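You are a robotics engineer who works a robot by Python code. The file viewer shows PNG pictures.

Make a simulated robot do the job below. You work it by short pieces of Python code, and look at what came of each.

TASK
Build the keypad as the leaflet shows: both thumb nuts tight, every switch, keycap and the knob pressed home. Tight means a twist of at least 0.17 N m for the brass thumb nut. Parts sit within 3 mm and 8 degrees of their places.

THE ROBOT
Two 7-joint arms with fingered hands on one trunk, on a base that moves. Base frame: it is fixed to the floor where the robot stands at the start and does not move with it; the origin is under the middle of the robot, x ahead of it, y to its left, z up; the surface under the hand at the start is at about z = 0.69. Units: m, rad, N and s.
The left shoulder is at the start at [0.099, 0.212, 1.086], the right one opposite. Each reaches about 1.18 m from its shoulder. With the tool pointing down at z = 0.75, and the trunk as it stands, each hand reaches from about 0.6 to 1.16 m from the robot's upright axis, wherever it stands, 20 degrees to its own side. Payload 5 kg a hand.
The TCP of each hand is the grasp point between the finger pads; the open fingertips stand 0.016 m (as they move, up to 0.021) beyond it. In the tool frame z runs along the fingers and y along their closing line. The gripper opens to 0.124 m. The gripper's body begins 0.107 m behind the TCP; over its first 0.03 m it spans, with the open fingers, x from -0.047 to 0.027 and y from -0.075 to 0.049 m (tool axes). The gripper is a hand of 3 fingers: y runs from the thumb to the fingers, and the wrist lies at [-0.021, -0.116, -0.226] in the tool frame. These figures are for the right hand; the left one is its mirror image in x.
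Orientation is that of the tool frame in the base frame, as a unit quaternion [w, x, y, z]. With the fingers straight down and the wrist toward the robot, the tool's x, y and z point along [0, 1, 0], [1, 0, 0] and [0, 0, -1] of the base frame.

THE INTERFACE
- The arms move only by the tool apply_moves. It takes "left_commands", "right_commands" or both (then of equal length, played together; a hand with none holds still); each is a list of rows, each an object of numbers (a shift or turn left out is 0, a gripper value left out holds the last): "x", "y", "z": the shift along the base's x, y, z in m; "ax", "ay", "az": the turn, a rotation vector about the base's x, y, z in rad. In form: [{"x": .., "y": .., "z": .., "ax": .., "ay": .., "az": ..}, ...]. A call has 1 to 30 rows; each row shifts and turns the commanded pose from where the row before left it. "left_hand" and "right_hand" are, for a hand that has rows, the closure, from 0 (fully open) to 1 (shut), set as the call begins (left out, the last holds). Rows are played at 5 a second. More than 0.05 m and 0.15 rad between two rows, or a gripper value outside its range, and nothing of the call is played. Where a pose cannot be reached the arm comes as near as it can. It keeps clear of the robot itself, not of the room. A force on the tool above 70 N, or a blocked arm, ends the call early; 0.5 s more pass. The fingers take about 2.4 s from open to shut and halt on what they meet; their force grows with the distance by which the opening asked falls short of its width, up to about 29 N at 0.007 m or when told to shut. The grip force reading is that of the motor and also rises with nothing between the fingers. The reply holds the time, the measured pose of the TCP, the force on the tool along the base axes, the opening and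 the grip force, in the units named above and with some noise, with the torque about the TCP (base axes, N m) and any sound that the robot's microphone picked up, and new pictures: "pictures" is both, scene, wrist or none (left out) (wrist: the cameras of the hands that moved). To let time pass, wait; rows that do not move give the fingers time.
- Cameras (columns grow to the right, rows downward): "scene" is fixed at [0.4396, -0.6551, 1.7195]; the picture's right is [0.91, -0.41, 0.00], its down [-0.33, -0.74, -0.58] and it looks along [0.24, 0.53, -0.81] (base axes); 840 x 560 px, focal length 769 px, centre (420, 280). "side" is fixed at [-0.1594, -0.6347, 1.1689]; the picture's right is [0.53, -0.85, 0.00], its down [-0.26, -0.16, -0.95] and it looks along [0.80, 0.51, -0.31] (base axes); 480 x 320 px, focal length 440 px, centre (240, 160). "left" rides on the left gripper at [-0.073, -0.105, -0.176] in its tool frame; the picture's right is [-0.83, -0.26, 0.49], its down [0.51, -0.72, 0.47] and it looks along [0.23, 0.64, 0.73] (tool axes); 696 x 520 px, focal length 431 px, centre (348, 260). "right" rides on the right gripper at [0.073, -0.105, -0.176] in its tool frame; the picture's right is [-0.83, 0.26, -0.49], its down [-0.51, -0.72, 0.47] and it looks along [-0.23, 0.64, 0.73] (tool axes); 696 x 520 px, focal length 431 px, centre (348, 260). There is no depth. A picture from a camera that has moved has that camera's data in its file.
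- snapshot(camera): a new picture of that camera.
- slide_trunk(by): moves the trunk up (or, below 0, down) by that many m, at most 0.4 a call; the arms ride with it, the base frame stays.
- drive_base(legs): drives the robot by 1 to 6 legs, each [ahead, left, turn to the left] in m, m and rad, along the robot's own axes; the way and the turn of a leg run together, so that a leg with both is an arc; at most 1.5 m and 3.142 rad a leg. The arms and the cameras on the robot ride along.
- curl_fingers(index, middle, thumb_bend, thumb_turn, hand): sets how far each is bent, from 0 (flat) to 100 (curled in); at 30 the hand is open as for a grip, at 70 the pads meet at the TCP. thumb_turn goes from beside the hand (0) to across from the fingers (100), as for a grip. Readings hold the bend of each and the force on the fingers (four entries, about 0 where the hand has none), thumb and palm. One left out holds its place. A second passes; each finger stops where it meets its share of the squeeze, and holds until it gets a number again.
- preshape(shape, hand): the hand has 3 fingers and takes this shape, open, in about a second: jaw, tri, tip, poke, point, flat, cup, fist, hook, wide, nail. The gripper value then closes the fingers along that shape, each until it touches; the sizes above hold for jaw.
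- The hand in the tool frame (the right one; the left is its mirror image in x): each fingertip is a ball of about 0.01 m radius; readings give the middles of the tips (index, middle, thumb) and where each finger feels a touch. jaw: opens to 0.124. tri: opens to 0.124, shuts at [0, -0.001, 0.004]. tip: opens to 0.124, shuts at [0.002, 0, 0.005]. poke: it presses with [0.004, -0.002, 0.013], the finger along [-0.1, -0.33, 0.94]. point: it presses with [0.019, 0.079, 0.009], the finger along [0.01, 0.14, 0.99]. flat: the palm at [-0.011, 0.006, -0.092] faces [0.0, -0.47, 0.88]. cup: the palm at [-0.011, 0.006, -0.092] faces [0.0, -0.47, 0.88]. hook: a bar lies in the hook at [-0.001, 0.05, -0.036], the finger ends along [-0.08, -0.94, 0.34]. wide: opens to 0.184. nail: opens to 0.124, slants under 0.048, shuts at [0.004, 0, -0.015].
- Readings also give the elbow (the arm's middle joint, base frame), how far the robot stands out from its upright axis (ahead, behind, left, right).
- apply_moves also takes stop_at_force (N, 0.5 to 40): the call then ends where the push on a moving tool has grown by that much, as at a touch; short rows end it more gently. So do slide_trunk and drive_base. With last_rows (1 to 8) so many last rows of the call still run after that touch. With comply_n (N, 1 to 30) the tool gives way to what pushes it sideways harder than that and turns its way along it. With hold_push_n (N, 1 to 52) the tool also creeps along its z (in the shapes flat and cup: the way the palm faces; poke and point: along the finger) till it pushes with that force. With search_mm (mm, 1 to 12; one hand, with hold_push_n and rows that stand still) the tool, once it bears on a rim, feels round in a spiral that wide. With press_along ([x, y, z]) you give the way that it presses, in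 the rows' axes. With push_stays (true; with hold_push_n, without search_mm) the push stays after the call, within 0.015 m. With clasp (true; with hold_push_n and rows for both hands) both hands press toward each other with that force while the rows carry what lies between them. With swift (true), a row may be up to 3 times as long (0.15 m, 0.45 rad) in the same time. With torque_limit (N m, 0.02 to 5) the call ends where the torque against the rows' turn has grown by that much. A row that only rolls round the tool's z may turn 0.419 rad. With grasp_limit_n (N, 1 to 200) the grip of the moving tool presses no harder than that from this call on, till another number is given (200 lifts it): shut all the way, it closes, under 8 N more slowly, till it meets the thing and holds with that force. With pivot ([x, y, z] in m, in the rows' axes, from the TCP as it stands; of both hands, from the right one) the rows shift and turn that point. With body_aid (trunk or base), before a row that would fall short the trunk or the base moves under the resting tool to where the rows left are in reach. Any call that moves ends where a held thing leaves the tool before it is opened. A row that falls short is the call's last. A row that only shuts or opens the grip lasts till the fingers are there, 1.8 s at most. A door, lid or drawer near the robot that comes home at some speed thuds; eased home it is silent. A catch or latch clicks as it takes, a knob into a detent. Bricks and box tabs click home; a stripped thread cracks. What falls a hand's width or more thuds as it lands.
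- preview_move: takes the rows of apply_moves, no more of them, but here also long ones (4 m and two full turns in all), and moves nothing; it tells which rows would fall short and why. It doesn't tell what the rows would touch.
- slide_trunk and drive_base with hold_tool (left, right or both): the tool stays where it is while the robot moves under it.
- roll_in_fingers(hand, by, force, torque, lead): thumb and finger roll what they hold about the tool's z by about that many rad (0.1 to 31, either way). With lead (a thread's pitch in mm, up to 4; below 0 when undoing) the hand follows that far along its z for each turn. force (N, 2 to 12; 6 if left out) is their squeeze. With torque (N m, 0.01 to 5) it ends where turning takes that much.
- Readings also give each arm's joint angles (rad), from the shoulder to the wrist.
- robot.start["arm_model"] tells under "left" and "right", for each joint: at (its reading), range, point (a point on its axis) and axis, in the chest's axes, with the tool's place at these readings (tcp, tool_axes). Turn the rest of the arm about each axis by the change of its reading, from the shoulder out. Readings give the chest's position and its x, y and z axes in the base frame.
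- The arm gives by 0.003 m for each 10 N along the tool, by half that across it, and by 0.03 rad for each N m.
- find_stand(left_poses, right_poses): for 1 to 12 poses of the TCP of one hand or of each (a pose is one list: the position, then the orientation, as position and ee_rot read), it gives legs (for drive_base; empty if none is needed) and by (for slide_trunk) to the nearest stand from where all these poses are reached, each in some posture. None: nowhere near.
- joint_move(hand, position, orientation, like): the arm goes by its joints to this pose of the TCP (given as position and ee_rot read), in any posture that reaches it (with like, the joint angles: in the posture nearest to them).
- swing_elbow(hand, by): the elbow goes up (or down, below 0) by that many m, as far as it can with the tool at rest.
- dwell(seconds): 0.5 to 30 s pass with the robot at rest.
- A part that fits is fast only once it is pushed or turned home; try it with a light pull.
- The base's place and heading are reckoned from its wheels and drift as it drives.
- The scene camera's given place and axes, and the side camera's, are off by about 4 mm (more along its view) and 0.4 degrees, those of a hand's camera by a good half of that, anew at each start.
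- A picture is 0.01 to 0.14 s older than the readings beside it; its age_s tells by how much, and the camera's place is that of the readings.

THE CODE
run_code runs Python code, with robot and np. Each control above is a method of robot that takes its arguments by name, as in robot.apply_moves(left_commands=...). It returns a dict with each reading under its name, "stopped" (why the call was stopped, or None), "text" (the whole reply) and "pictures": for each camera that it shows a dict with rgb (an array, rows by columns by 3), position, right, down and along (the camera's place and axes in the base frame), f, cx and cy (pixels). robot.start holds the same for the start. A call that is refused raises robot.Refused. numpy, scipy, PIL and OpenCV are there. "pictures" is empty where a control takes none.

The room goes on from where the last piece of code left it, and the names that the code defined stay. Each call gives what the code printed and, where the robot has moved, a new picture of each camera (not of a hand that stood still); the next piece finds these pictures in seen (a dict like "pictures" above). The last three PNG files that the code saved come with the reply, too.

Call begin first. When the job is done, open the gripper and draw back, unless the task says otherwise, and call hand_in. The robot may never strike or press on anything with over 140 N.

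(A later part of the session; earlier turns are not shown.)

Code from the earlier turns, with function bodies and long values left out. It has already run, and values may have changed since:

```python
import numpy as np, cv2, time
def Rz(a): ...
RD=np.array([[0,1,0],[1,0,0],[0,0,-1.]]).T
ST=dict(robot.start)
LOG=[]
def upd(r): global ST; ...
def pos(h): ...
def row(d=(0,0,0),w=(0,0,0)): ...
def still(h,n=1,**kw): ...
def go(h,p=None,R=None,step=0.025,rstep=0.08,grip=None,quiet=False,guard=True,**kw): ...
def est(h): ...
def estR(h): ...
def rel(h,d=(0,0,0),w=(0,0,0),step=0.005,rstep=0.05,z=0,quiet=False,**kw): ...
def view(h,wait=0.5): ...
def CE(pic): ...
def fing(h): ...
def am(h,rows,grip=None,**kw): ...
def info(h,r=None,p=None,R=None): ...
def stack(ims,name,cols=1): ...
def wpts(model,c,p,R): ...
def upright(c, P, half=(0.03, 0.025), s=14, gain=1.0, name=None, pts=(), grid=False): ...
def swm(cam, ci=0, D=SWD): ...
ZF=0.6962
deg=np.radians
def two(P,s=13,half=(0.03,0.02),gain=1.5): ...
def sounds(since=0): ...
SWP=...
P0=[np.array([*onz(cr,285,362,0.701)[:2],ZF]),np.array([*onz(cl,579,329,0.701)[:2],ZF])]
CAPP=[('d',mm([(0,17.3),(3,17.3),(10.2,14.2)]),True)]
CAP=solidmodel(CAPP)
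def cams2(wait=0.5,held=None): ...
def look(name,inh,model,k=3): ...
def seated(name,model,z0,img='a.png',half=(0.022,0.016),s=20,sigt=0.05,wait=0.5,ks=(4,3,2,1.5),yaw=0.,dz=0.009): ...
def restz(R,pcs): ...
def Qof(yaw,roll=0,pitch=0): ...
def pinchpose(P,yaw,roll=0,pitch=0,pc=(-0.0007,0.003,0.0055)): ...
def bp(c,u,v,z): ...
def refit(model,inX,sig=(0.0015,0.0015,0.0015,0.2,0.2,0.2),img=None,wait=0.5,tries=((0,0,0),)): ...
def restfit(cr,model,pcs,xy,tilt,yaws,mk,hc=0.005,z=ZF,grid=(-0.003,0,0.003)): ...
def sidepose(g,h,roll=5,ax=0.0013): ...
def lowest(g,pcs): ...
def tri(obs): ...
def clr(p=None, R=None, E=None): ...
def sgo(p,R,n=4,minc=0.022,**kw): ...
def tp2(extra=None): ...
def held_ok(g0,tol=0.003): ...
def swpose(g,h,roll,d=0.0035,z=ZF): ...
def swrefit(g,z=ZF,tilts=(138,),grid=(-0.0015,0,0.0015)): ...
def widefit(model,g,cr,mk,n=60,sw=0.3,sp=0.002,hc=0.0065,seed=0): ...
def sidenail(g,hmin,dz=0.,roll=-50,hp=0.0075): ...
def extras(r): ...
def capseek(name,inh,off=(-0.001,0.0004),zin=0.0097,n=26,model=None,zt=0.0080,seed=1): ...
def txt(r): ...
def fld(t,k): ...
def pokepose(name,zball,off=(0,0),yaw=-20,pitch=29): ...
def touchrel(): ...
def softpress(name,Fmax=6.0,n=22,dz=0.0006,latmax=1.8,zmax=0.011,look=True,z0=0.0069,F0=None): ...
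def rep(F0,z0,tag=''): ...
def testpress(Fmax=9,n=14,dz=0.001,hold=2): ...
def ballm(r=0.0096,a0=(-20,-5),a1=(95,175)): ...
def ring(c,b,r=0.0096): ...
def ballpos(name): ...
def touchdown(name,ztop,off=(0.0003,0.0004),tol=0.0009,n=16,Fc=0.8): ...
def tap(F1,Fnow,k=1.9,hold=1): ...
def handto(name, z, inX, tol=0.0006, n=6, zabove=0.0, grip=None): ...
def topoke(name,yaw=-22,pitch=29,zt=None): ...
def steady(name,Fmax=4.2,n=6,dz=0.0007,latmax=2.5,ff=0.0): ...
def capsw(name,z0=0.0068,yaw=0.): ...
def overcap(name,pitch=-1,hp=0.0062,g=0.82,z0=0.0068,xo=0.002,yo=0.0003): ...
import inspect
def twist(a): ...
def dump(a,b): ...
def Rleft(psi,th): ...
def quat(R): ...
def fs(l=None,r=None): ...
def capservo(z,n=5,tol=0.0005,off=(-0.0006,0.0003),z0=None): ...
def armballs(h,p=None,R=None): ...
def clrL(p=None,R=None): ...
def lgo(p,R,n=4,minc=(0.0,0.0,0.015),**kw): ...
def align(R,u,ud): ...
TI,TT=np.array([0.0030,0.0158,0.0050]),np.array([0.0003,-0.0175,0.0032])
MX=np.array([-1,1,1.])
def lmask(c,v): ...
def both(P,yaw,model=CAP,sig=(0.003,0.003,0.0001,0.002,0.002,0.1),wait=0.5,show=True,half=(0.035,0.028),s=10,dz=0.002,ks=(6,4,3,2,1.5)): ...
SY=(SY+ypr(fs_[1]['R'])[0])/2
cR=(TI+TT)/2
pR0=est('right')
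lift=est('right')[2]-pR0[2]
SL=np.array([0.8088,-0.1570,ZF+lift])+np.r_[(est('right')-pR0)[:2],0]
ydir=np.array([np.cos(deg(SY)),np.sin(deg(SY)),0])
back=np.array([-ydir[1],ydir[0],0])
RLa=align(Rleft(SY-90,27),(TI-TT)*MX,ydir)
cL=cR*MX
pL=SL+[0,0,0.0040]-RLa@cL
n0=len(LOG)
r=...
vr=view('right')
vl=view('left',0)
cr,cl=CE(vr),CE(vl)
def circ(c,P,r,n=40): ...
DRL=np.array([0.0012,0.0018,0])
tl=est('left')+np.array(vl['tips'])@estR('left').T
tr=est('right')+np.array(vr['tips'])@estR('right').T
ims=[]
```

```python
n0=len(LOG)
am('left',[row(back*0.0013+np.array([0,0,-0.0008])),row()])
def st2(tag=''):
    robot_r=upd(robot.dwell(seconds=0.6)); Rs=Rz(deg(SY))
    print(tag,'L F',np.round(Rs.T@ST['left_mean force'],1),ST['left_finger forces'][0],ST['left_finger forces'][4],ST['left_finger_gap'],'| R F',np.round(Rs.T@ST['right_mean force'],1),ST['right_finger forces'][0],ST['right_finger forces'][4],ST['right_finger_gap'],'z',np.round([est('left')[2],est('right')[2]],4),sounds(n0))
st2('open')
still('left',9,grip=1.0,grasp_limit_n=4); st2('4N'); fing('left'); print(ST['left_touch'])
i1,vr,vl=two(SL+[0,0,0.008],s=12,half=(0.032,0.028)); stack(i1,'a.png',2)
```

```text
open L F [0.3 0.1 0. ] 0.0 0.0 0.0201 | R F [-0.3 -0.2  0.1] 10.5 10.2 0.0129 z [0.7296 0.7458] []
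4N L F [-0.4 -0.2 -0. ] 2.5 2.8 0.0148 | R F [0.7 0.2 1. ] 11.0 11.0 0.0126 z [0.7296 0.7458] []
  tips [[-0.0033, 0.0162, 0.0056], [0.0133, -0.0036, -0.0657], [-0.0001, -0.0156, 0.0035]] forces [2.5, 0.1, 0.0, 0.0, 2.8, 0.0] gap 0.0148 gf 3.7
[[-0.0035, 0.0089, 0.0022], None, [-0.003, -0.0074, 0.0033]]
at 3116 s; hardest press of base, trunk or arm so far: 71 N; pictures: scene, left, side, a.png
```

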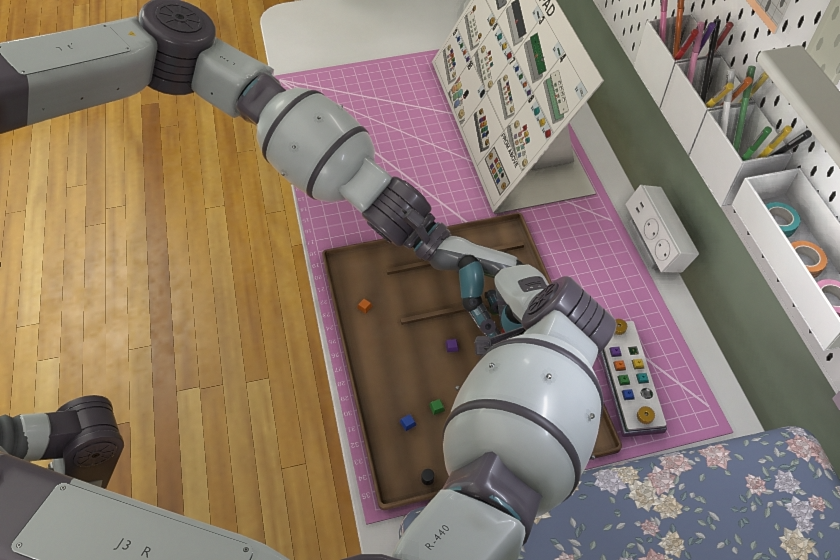

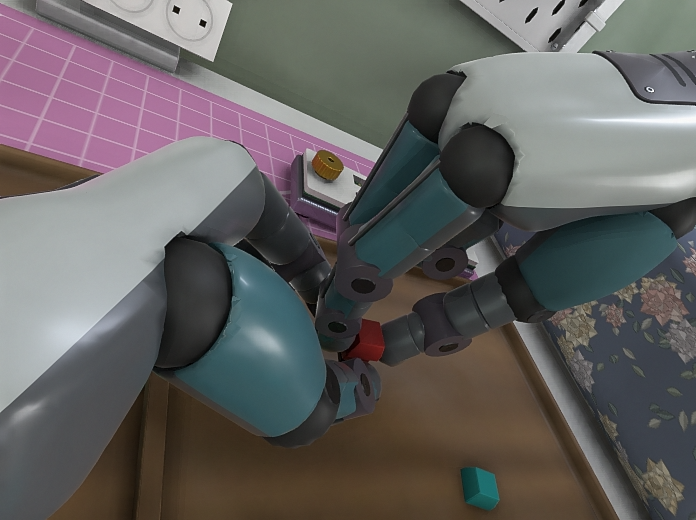

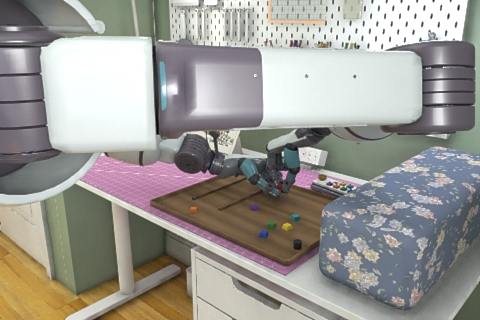

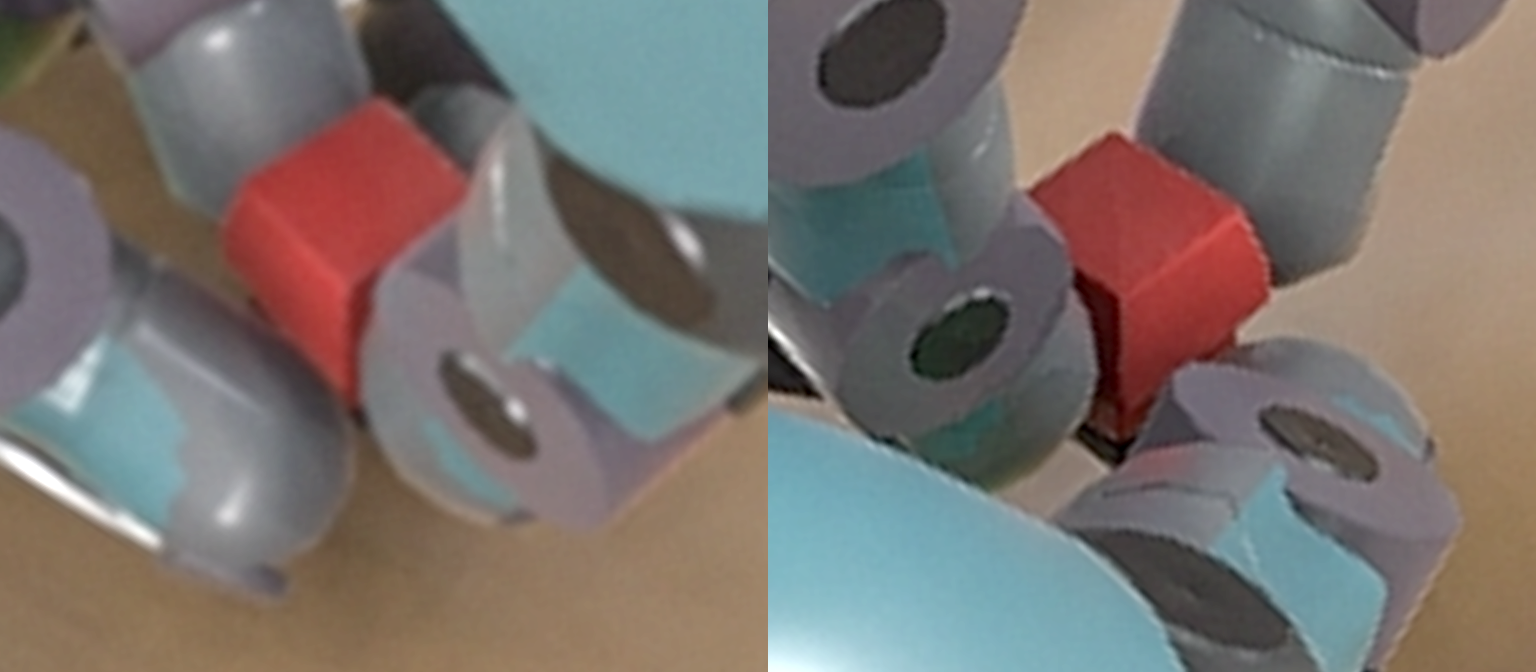

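```python
n0=len(LOG)
still('left',5,grip=1.0,grasp_limit_n=12); st2('12N'); print(ST['left_touch'],ST['right_touch'])
gl,gr=ST['left_finger_gap'],ST['right_finger_gap']; ims=two(SL+[0,0,0.008],s=12,half=(0.032,0.028))[0]
for i in range(7):
    r=am('right',[row((0,0,0.001))]); st2('pull %d'%(i+1))
    if extras(r): print(extras(r))
    if sounds(n0) or r['stopped'] or abs(ST['left_finger_gap']-gl)>0.002 or abs(ST['right_finger_gap']-gr)>0.002 or ST['right_mean force'][2]<-10: break
ims+=two(SL+[0,0,0.008],s=12,half=(0.032,0.028))[0]; stack(ims,'a.png',2); print(ST['left_touch'],ST['right_touch'])
```

```text
12N L F [-0.4 -0.6 -0.2] 10.0 10.2 0.012 | R F [0.3 0.2 1.8] 11.1 10.6 0.0135 z [0.7294 0.7458] []
[[-0.0048, 0.0081, 0.0037], None, [-0.0031, -0.0073, 0.0019]] [[0.0028, 0.0093, 0.0048], None, [0.0012, -0.0082, 0.0037]]
pull 1 L F [-0.6 -0.4  0. ] 10.0 10.3 0.0123 | R F [0.3 0.7 1.9] 11.0 10.7 0.0135 z [0.7294 0.7468] []
pull 2 L F [-0.4 -0.3  0.4] 9.7 10.3 0.0124 | R F [0.5 0.5 0.2] 10.8 10.2 0.0135 z [0.7294 0.748 ] []
pull 3 L F [-0.9 -0.4 -0.1] 9.9 10.6 0.0124 | R F [0.7 0.2 0.7] 10.3 10.1 0.0128 z [0.7294 0.749 ] []
pull 4 L F [-0.6 -0.2  0.9] 9.8 10.1 0.0124 | R F [ 0.3  0.2 -0.6] 10.4 10.1 0.0125 z [0.7294 0.75  ] []
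pull 5 L F [-0.2 -0.1  1.8] 9.6 9.7 0.0124 | R F [-0.   0.2 -1.7] 10.2 9.7 0.0112 z [0.7294 0.751 ] []
[[-0.004, 0.0063, 0.0034], None, [-0.0027, -0.0073, 0.0011]] [[0.0023, 0.01, 0.0063], None, [0.0012, -0.0091, 0.0056]]
at 3125 s; hardest press of base, trunk or arm so far: 71 N; pictures: scene, right, side, a.png
```

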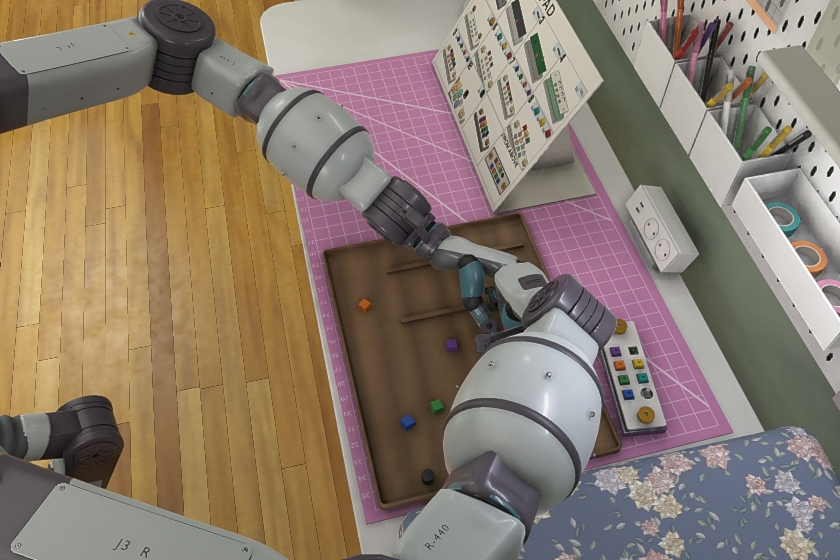

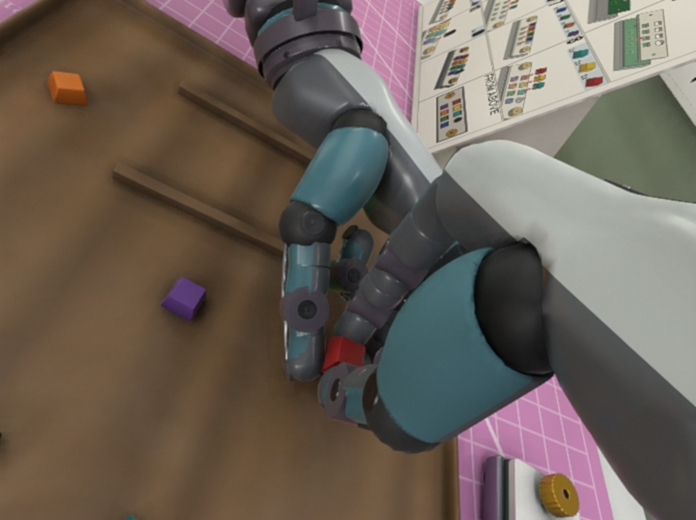

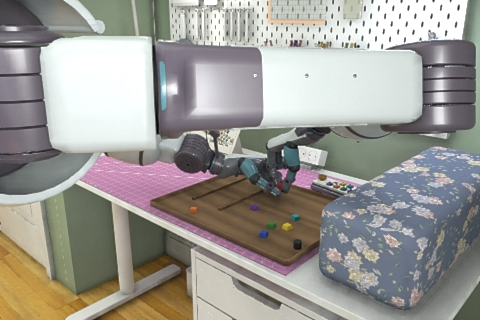

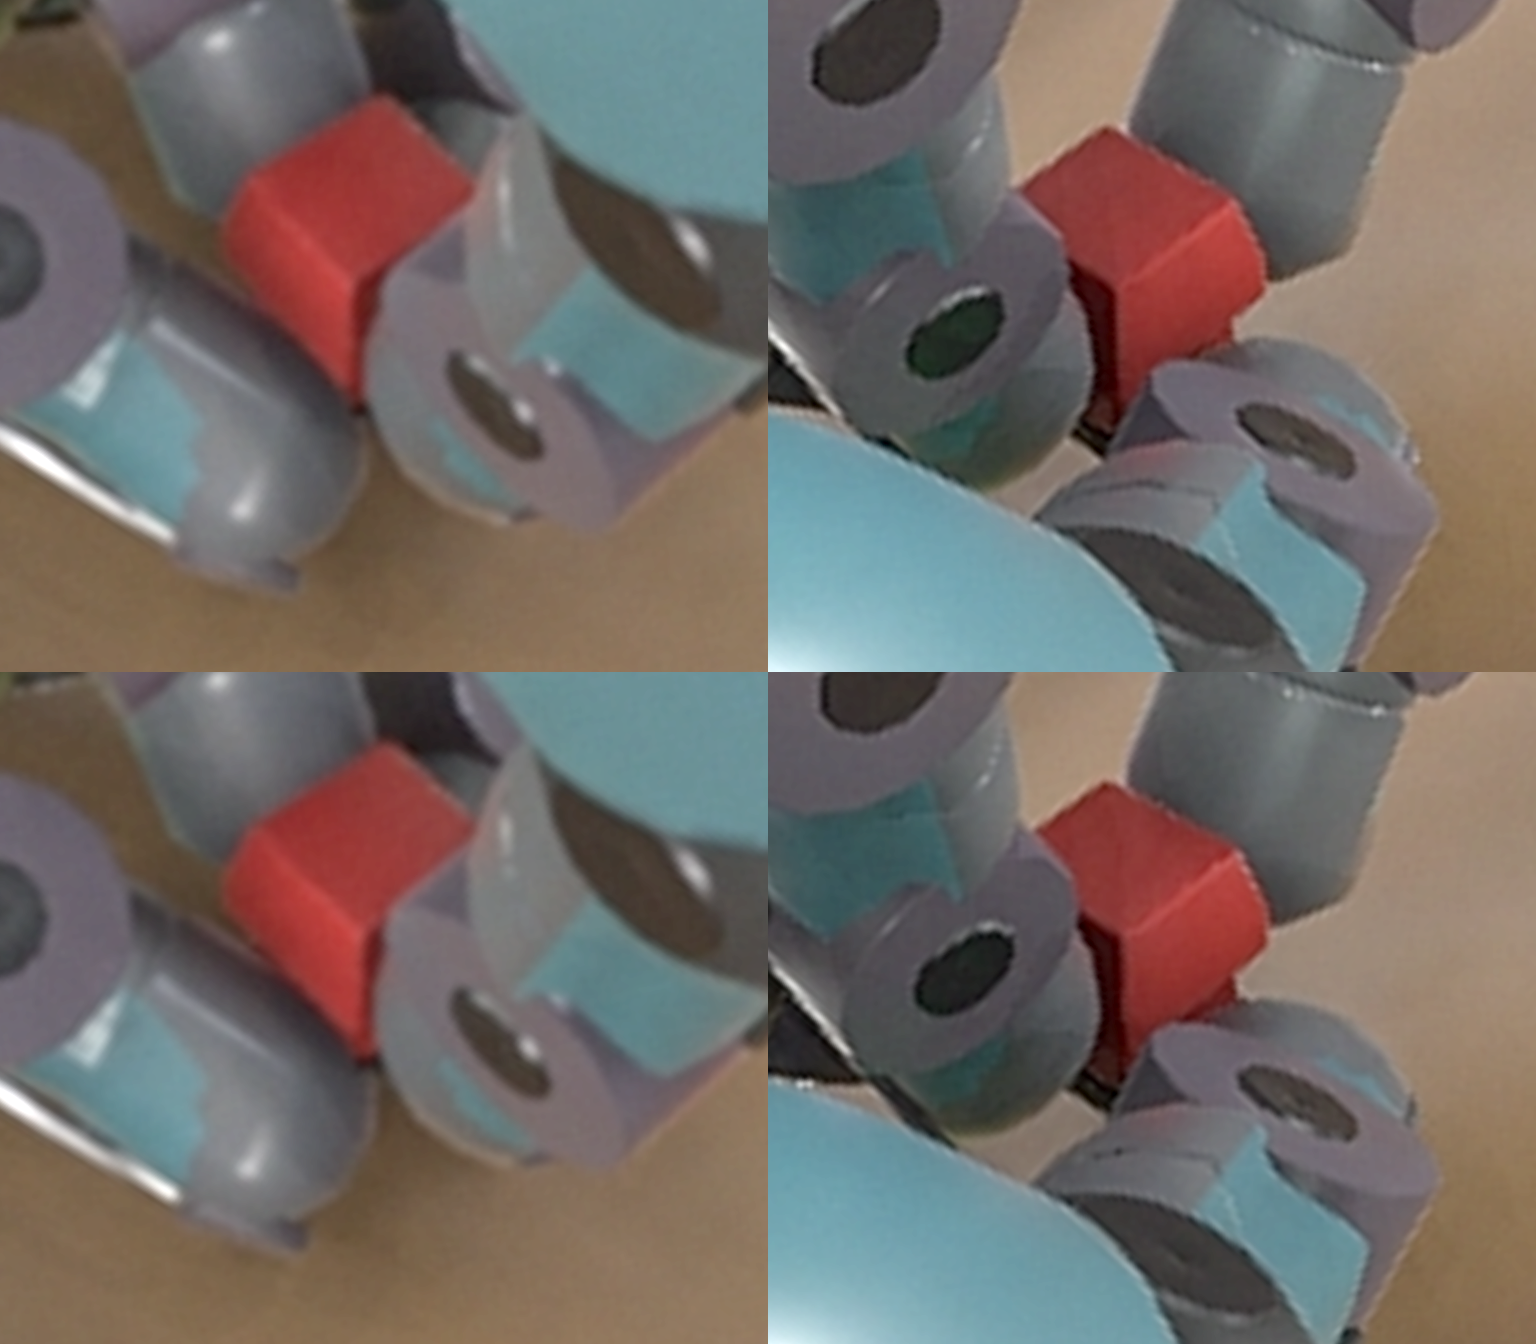

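```python
n0=len(LOG)
rel('right',(0,0,-0.002),step=0.001,quiet=True); st2('back')
still('right',5,grip=0.84); st2('open')
r=go('right',[*est('right')[:2],0.7385],estR('right'),step=0.002,stop_at_force=1.5,quiet=True); st2('down'); print(r['stopped'],clr(),ST['left_finger forces'],ST['right_finger forces'])
ims=two(SL+[0,0,0.008],s=12,half=(0.032,0.028))[0]
if max(ST['right_finger forces'])<0.5:
    still('right',8,grip=1.0,grasp_limit_n=5); st2('5N'); print(ST['right_touch'],ST['right_fingertips'],ST['left_finger forces'])
    ims+=two(SL+[0,0,0.008],s=12,half=(0.032,0.028))[0]
stack(ims,'a.png',2)
```

```text
back L F [ 0.4 -1.5  0.3] 10.2 10.2 0.0124 | R F [-0.4  1.1 -0.1] 11.4 9.7 0.0112 z [0.7294 0.749 ] []
open L F [-0.2  0.   0.3] 10.2 10.2 0.0124 | R F [-0.2  0.1 -0.2] 0.0 0.0 0.0221 z [0.7294 0.7488] []
down L F [-0.5  0.2 -0.4] 10.2 10.2 0.0124 | R F [-0.3  0.3 -0.2] 0.0 0.1 0.0221 z [0.7294 0.7385] []
None (np.float64(0.07), np.float64(0.188), np.float64(0.197), array([ 0.795, -0.284,  0.958])) [10.2, 0.0, 0.1, 0.1, 10.2, 0.1] [0.0, 0.0, 0.0, 0.0, 0.1, 0.0]
5N L F [-0.6 -0.6  0.1] 10.1 10.3 0.0124 | R F [0.6 1.2 0.2] 4.1 3.0 0.0138 z [0.7294 0.7384] []
[[0.0021, 0.0098, 0.0047], None, [0.0011, -0.0066, 0.0037]] [[0.0037, 0.0157, 0.0051], [-0.0117, -0.0042, -0.0678], [-0.0005, -0.0164, 0.0021]] [10.1, 0.0, 0.0, 0.0, 10.3, 0.1]
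at 3135 s; hardest press of base, trunk or arm so far: 71 N; pictures: scene, right, side, a.png
```

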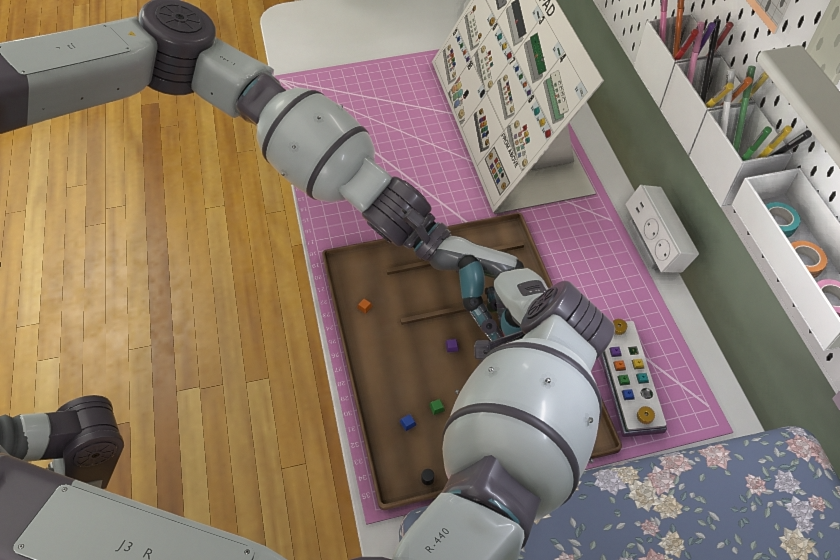

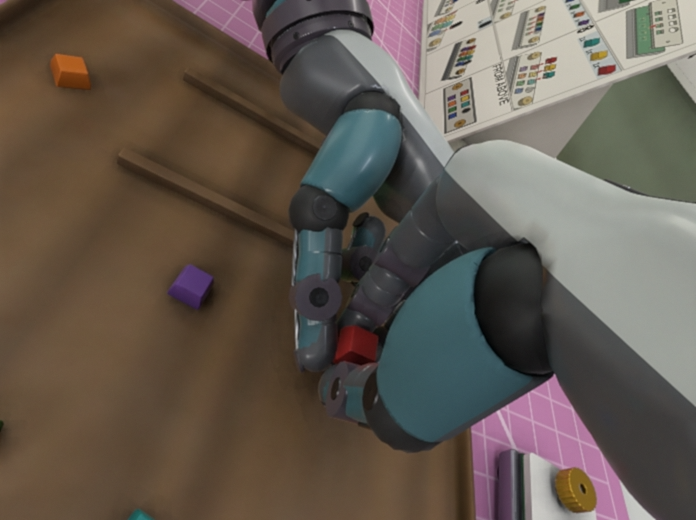

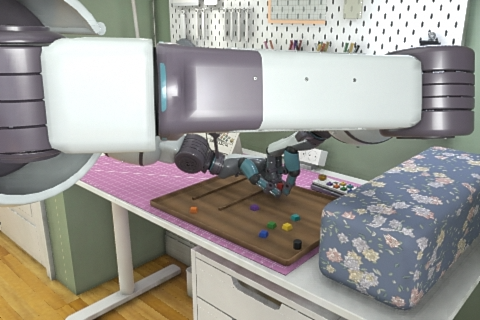

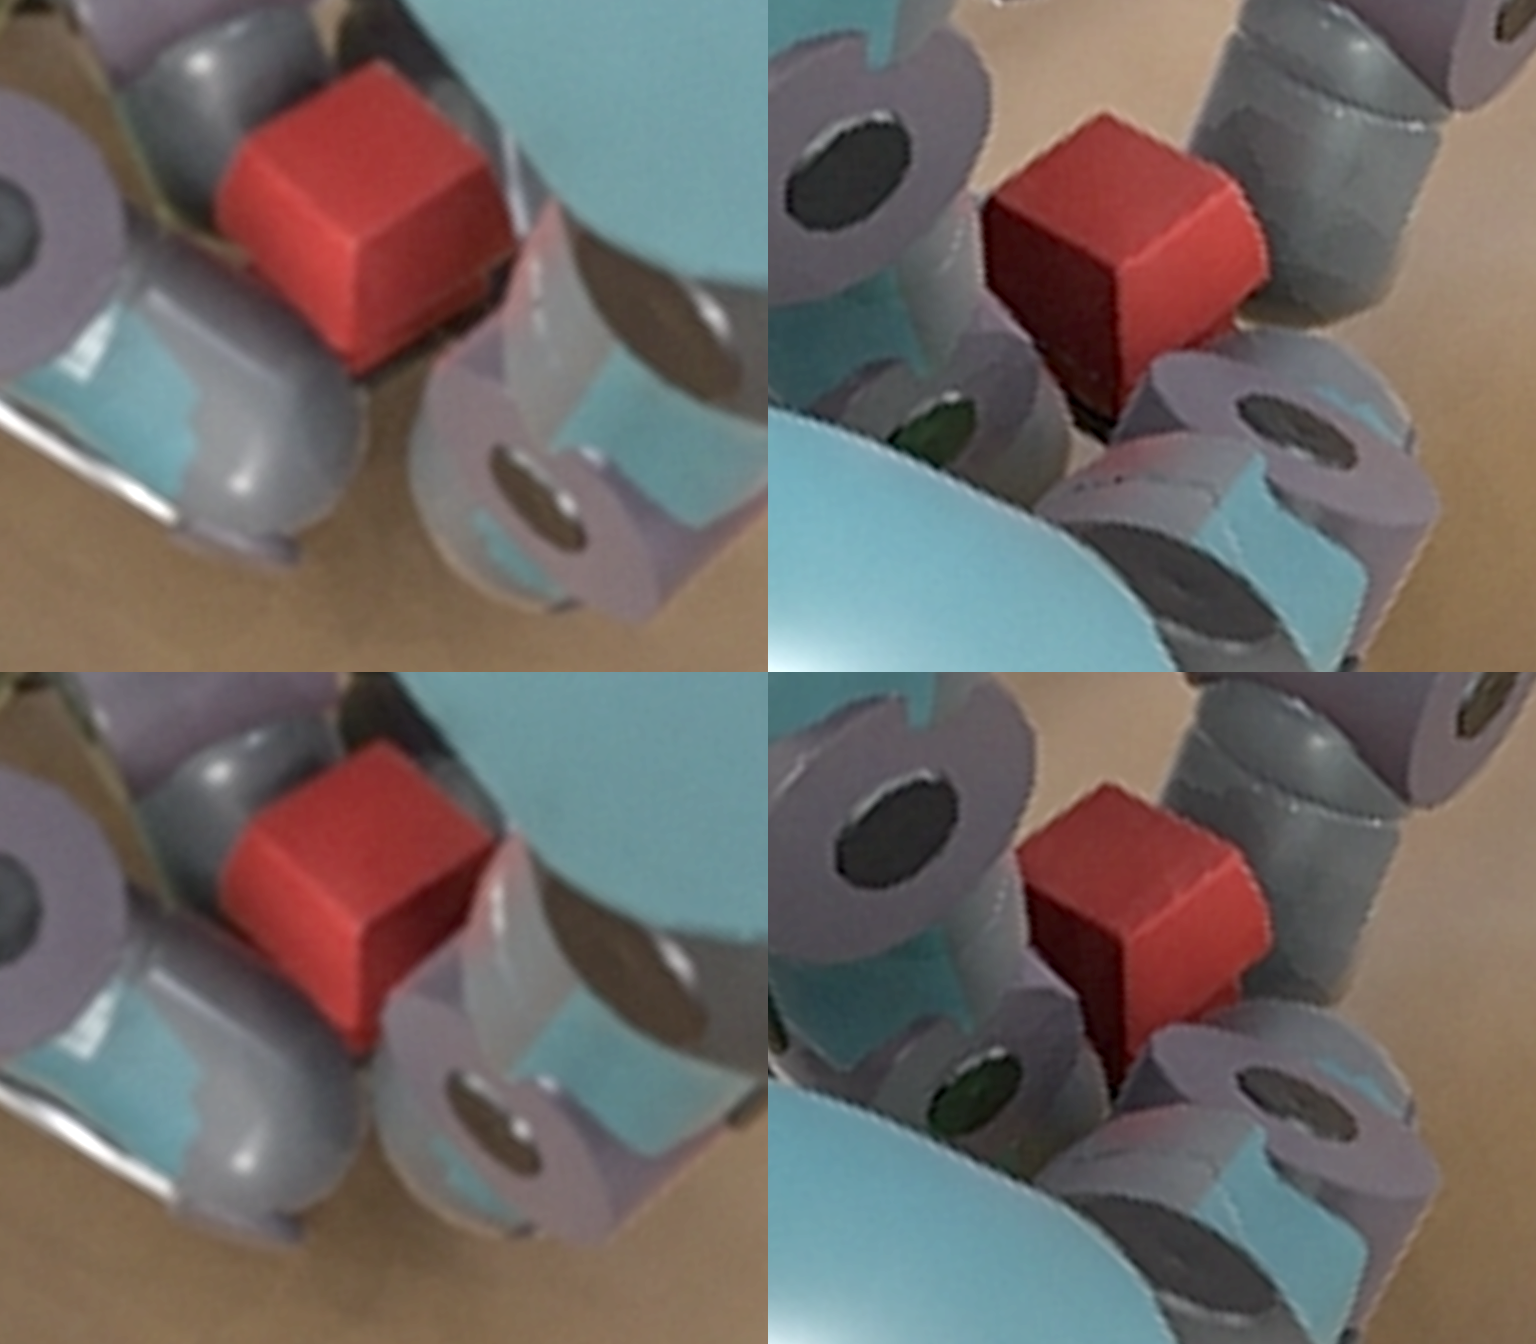

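```python
n0=len(LOG)
for z in (0.7405,0.7422,0.7440):
    still('right',4,grip=0.85)
    go('right',[*est('right')[:2],z],estR('right'),step=0.002,quiet=True)
    still('right',8,grip=1.0,grasp_limit_n=5); st2('z %.4f'%z); print('   ',ST['right_touch'],ST['right_fingertips'][0],ST['right_fingertips'][2])
stack(two(SL+[0,0,0.008],s=12,half=(0.032,0.028))[0],'a.png',2)
```

```text
z 0.7405 L F [-0.3  0.1  0.2] 10.1 9.9 0.0124 | R F [ 0.2  0.4 -0.2] 7.0 6.6 0.0059 z [0.7294 0.7406] []
    [[0.0015, 0.0087, 0.0024], None, [0.001, -0.0081, 0.0027]] [0.0024, 0.0153, 0.0058] [-0.0003, -0.0162, 0.004]
z 0.7422 L F [-0.7 -0.1  1.8] 9.3 9.8 0.0124 | R F [ 0.8  0.2 -0.1] 4.5 4.5 0.0153 z [0.7294 0.742 ] []
    [[0.0015, 0.0097, 0.0007], None, [0.0012, -0.0074, 0.0]] [0.0032, 0.0163, 0.0052] [-0.0005, -0.0171, 0.0025]
z 0.7440 L F [-0.   0.7  0.6] 10.0 9.6 0.0124 | R F [-0.1 -0.6  0.1] 2.3 2.8 0.0205 z [0.7294 0.744 ] []
    [[0.0023, 0.0104, 0.0041], None, [0.001, -0.008, 0.002]] [0.0021, 0.0183, 0.0043] [0.0004, -0.0167, 0.0035]
at 3149 s; hardest press of base, trunk or arm so far: 71 N; pictures: scene, right, side, a.png
```

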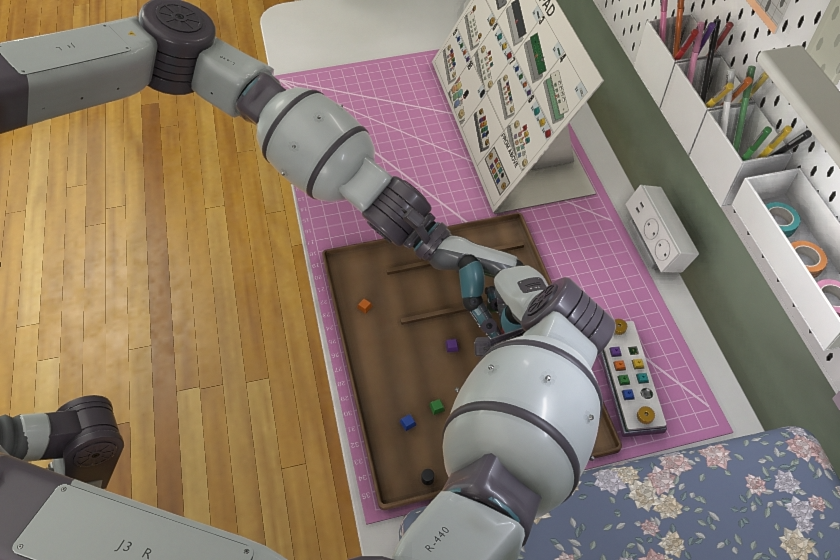

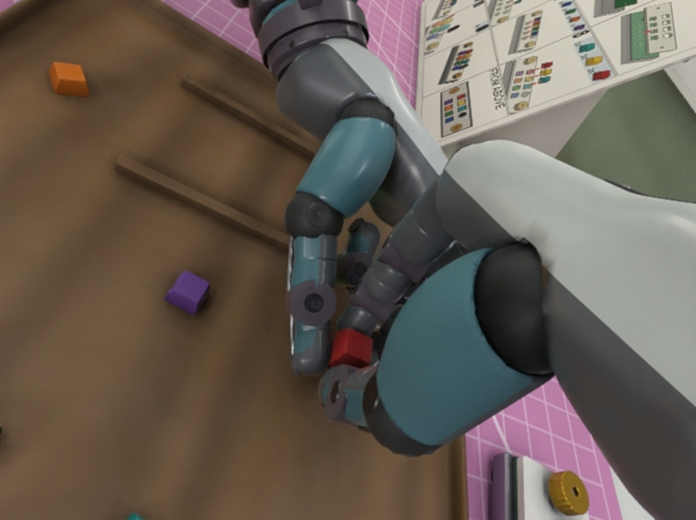

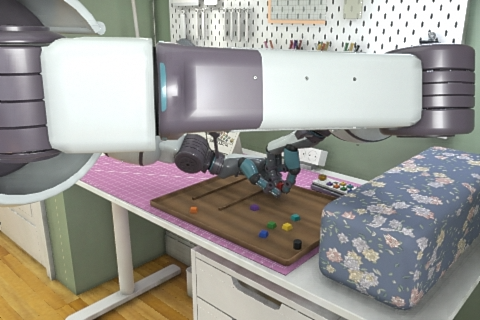

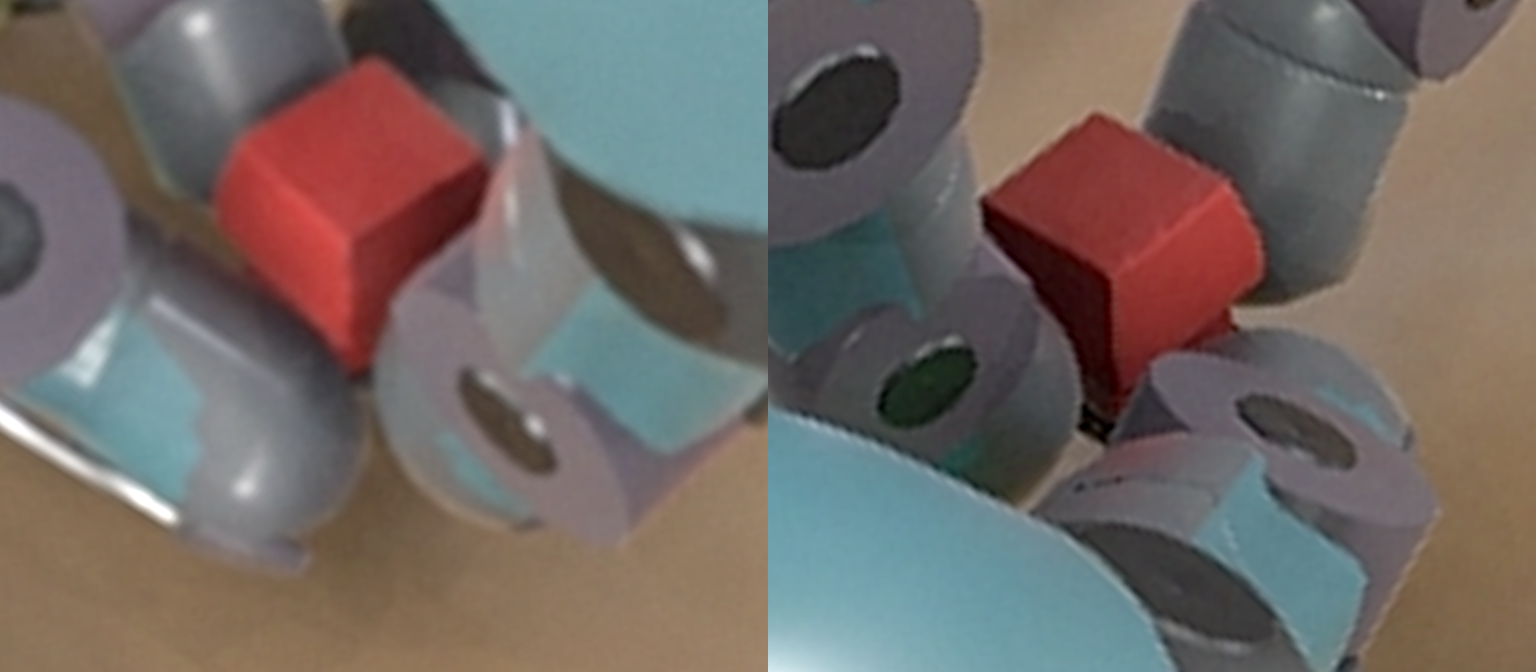

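```python
n0=len(LOG)
def q2(tag=''):
    Rs=Rz(deg(SY)); sep=lambda h:ST[h+'_fingertips'][0][1]-ST[h+'_fingertips'][2][1]
    print(tag,ST['time_s'],'L F',np.round(Rs.T@ST['left_wrist_force'],1),ST['left_finger forces'][0],ST['left_finger forces'][4],'%.4f'%sep('left'),'| R F',np.round(Rs.T@ST['right_wrist_force'],1),ST['right_finger forces'][0],ST['right_finger forces'][4],'%.4f'%sep('right'),'z',np.round([pos('left')[2],pos('right')[2]],4),sounds(n0))
    print('      ',ST.get('left_touch'),ST.get('right_touch'))
    return sep('left'),sep('right')
still('left',4,grip=1.0,grasp_limit_n=20); q2('L20')
still('right',4,grip=1.0,grasp_limit_n=16); s0=q2('R16')
for i in range(4):
    r=am('right',[row((0,0,0.0015))]*2); s=q2('pull %d'%(i+1))
    if extras(r): print(extras(r))
    if sounds(n0) or r['stopped'] or s0[0]-s[0]>0.003 or s0[1]-s[1]>0.004 or ST['right_wrist_force'][2]<-14: break
stack(two(SL+[0,0,0.011],s=12,half=(0.032,0.028))[0],'a.png',2); q2('end')
```

```text
L20 3150.4 L F [-0.   0.1 -1.2] 0.0 0.1 0.0159 | R F [-0.2  0.9  0.8] 0.1 0.1 0.0325 z [0.7287 0.7441] []
       [[-0.0042, 0.01, -0.0147], None, None] [[0.0003, 0.014, 0.0072], None, [-0.0017, -0.0066, 0.0079]]
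R16 3151.8 L F [-3.4  1.5 -3. ] 0.0 0.0 0.0172 | R F [ 2.7 -1.   2.6] 0.0 0.0 0.0144 z [0.7277 0.7455] []
       [[-0.0055, 0.0042, 0.0005], None, [-0.0021, -0.0023, -0.0049]] [[0.0003, 0.014, 0.0072], None, [-0.0017, -0.0066, 0.0079]]
pull 1 3152.7 L F [-3.8  0.4 -2.1] 0.0 0.0 0.0172 | R F [ 3.9 -0.8  1. ] 0.0 0.0 0.0144 z [0.7288 0.7468] []
       [[-0.0055, 0.0042, 0.0005], None, [-0.0021, -0.0023, -0.0049]] [[0.0003, 0.014, 0.0072], None, [-0.0017, -0.0066, 0.0079]]
pull 2 3153.4 L F [-0.9 -0.2  1. ] 0.0 0.1 0.0146 | R F [ 0.6  0.9 -1.7] 0.1 0.1 0.0151 z [0.7297 0.7498] []
       [[-0.0055, 0.0042, 0.0005], None, [-0.0021, -0.0023, -0.0049]] [[0.0003, 0.014, 0.0072], None, [-0.0017, -0.0066, 0.0079]]
pull 3 3154.3 L F [-0.8 -1.7  1. ] 0.0 0.0 0.0129 | R F [ 1.3 -0.  -0.8] 0.0 0.0 0.0141 z [0.7283 0.7528] []
       [[-0.0055, 0.0042, 0.0005], None, [-0.0021, -0.0023, -0.0049]] [[0.0003, 0.014, 0.0072], None, [-0.0017, -0.0066, 0.0079]]
end 3154.8 L F [-0.5 -0.6  0.7] 0.1 0.1 0.0129 | R F [ 0.4  1.1 -0.2] 0.0 0.1 0.0141 z [0.7281 0.753 ] []
       [[-0.0055, 0.0042, 0.0005], None, [-0.0021, -0.0023, -0.0049]] [[0.0003, 0.014, 0.0072], None, [-0.0017, -0.0066, 0.0079]]
at 3155 s; hardest press of base, trunk or arm so far: 71 N; pictures: scene, right, left, side, a.png
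```

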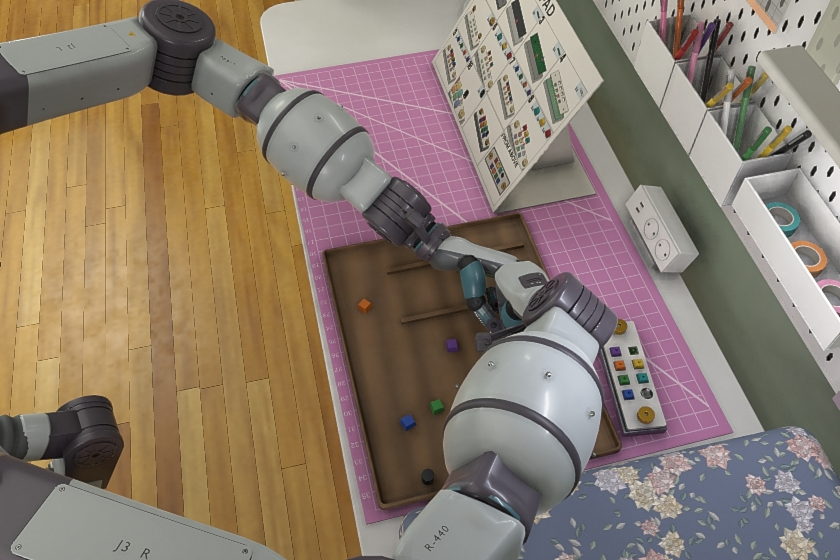

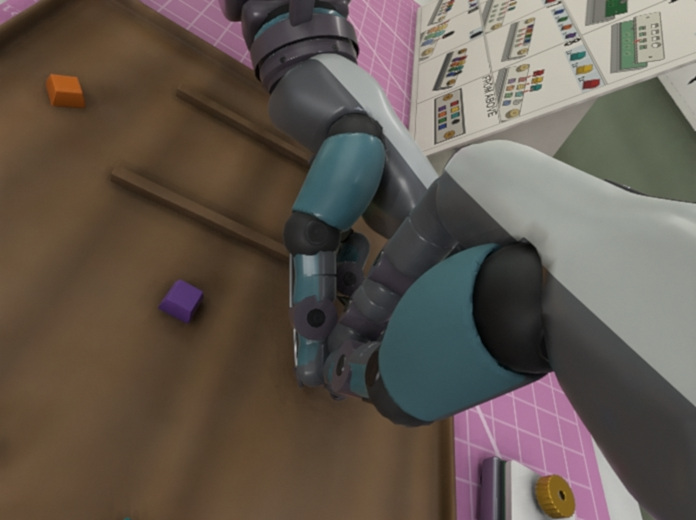

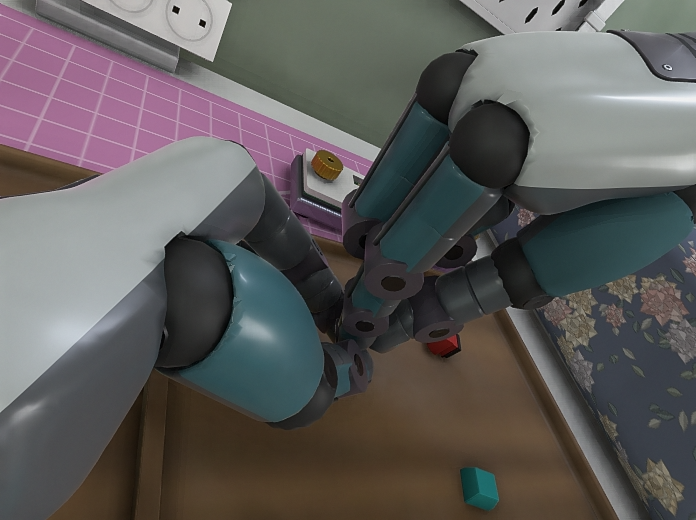

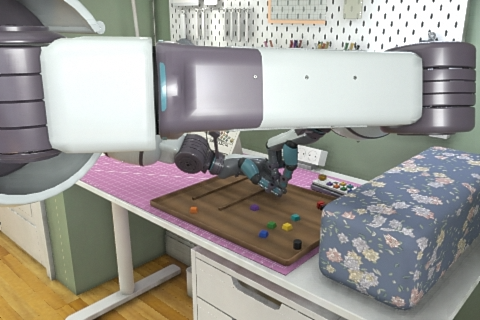

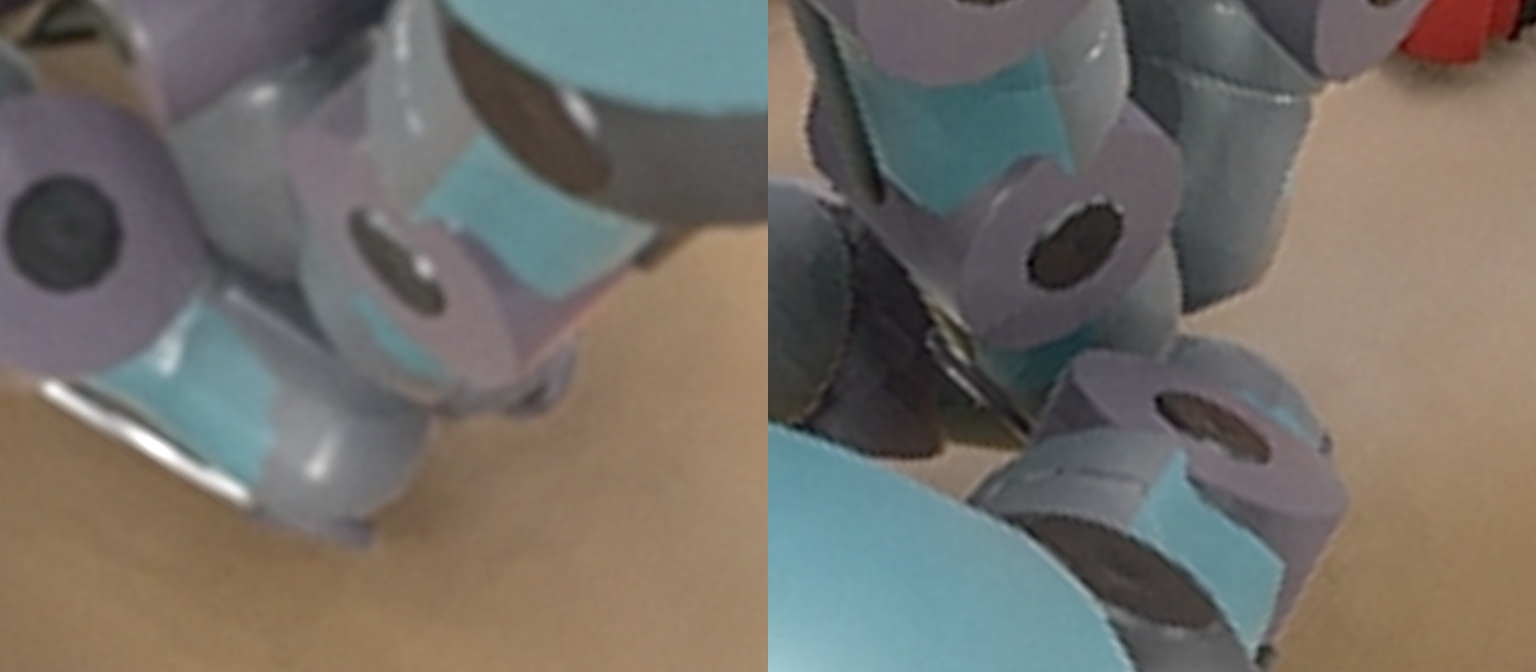

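```python
still('left',5,grip=0.78,grasp_limit_n=10); still('right',5,grip=0.8,grasp_limit_n=5)
rel('right',(0,0,0.03),step=0.005,quiet=True)
r=lgo(est('left')+back*0.07+[0,0,0.03],estR('left'),1,minc=(0,-0.01,0.02),stop_at_force=3)
r=sgo([0.83,-0.22,0.785],Rz(deg(0))@RD,4)
vr=view('right'); vl=view('left',0); info('right'); print(sounds(n0))
```

```text
stage 1 gap to table 0.046 leaflet 0.038 right arm 0.128 elbow [0.4943, 0.4668, 1.0149]  []
  stage 1 gap to cover 0.115 table 0.234 bin 0.227 elbow [0.4301, -0.5531, 1.121] 
  stage 2 gap to cover 0.125 table 0.236 bin 0.253 elbow [0.4251, -0.5572, 1.156] 
  stage 3 gap to cover 0.132 table 0.239 bin 0.273 elbow [0.4238, -0.5533, 1.1633] 
  stage 4 gap to cover 0.134 table 0.241 bin 0.284 elbow [0.4322, -0.5505, 1.1567] 
R t=3169.8 p=[ 0.8294 -0.22    0.7851] est=[ 0.8298 -0.2201  0.7851] F=[0.6, -0.7, 0.2] T=[-0.01, 0.01, -0.01] gap=0.0243 gf=0.0 elz=1.16
[]
at 3170 s; hardest press of base, trunk or arm so far: 71 N; pictures: scene, right, left, side
```

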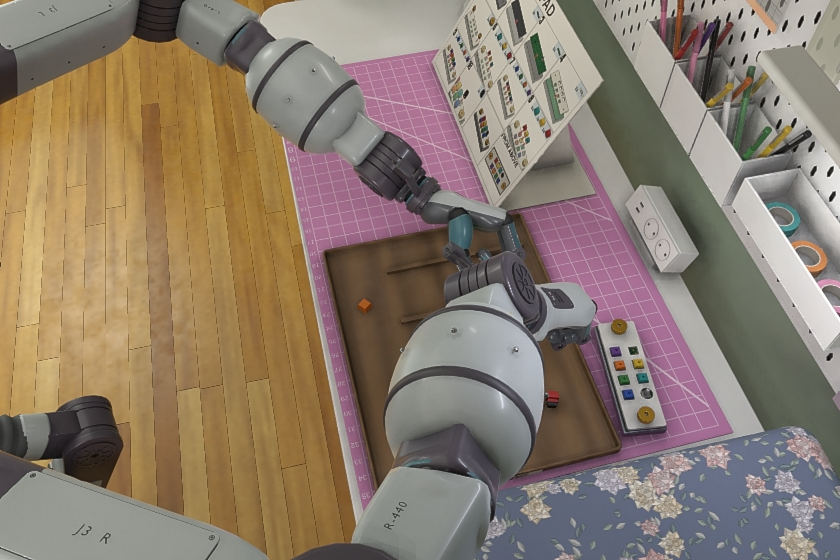

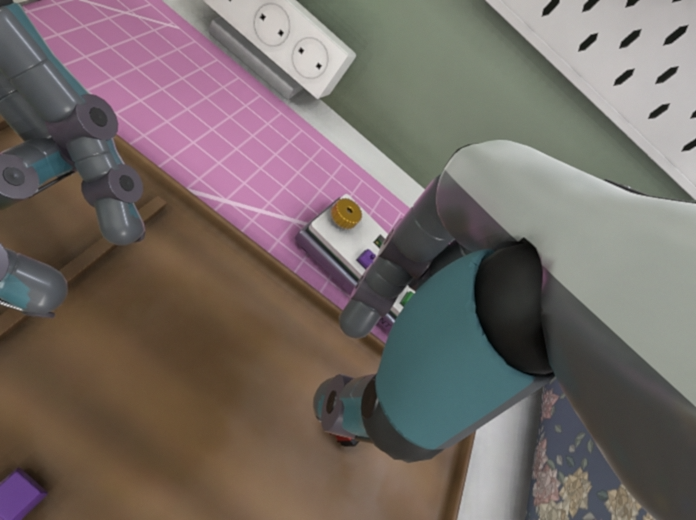

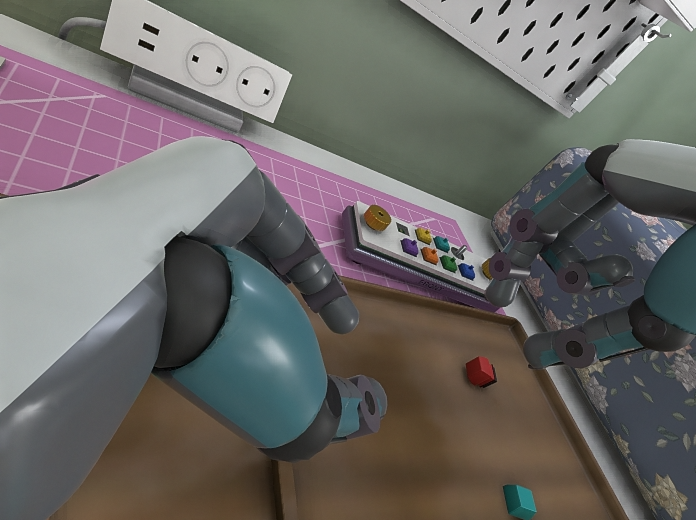

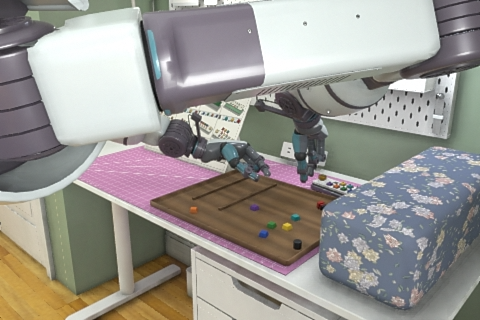

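```python
cl=CE(vl); P0=bp(cl,(482,372),ZF+0.008) if True else None
print(P0)
r=sgo([P0[0]+0.012,P0[1]-0.022,0.765],Rz(deg(-10))@RD,2)
vr=view('right'); vl=view('left',0)
stack([upright(CE(v),np.array([P0[0],P0[1],ZF+0.008]),(0.03,0.025),12,1.5)['im'] for v in (vr,vl)],'a.png',2)
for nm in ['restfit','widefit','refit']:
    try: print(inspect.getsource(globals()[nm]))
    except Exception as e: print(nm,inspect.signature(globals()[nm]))
print([np.round(np.unique(np.round(np.abs(np.array(p))*1000,1),axis=0),1).tolist() for p in CAPP]); print([np.round(np.unique(np.round(np.abs(np.array(p))*1000,1),axis=0),1).tolist() for p in SWP])
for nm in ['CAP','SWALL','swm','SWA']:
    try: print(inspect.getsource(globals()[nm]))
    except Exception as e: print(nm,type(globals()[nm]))
```

```text
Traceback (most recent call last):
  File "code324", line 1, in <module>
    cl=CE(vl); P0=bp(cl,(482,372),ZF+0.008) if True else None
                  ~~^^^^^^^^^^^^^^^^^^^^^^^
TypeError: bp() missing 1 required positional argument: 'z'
at 3170 s; hardest press of base, trunk or arm so far: 71 N; pictures: none, as the robot has not moved
```

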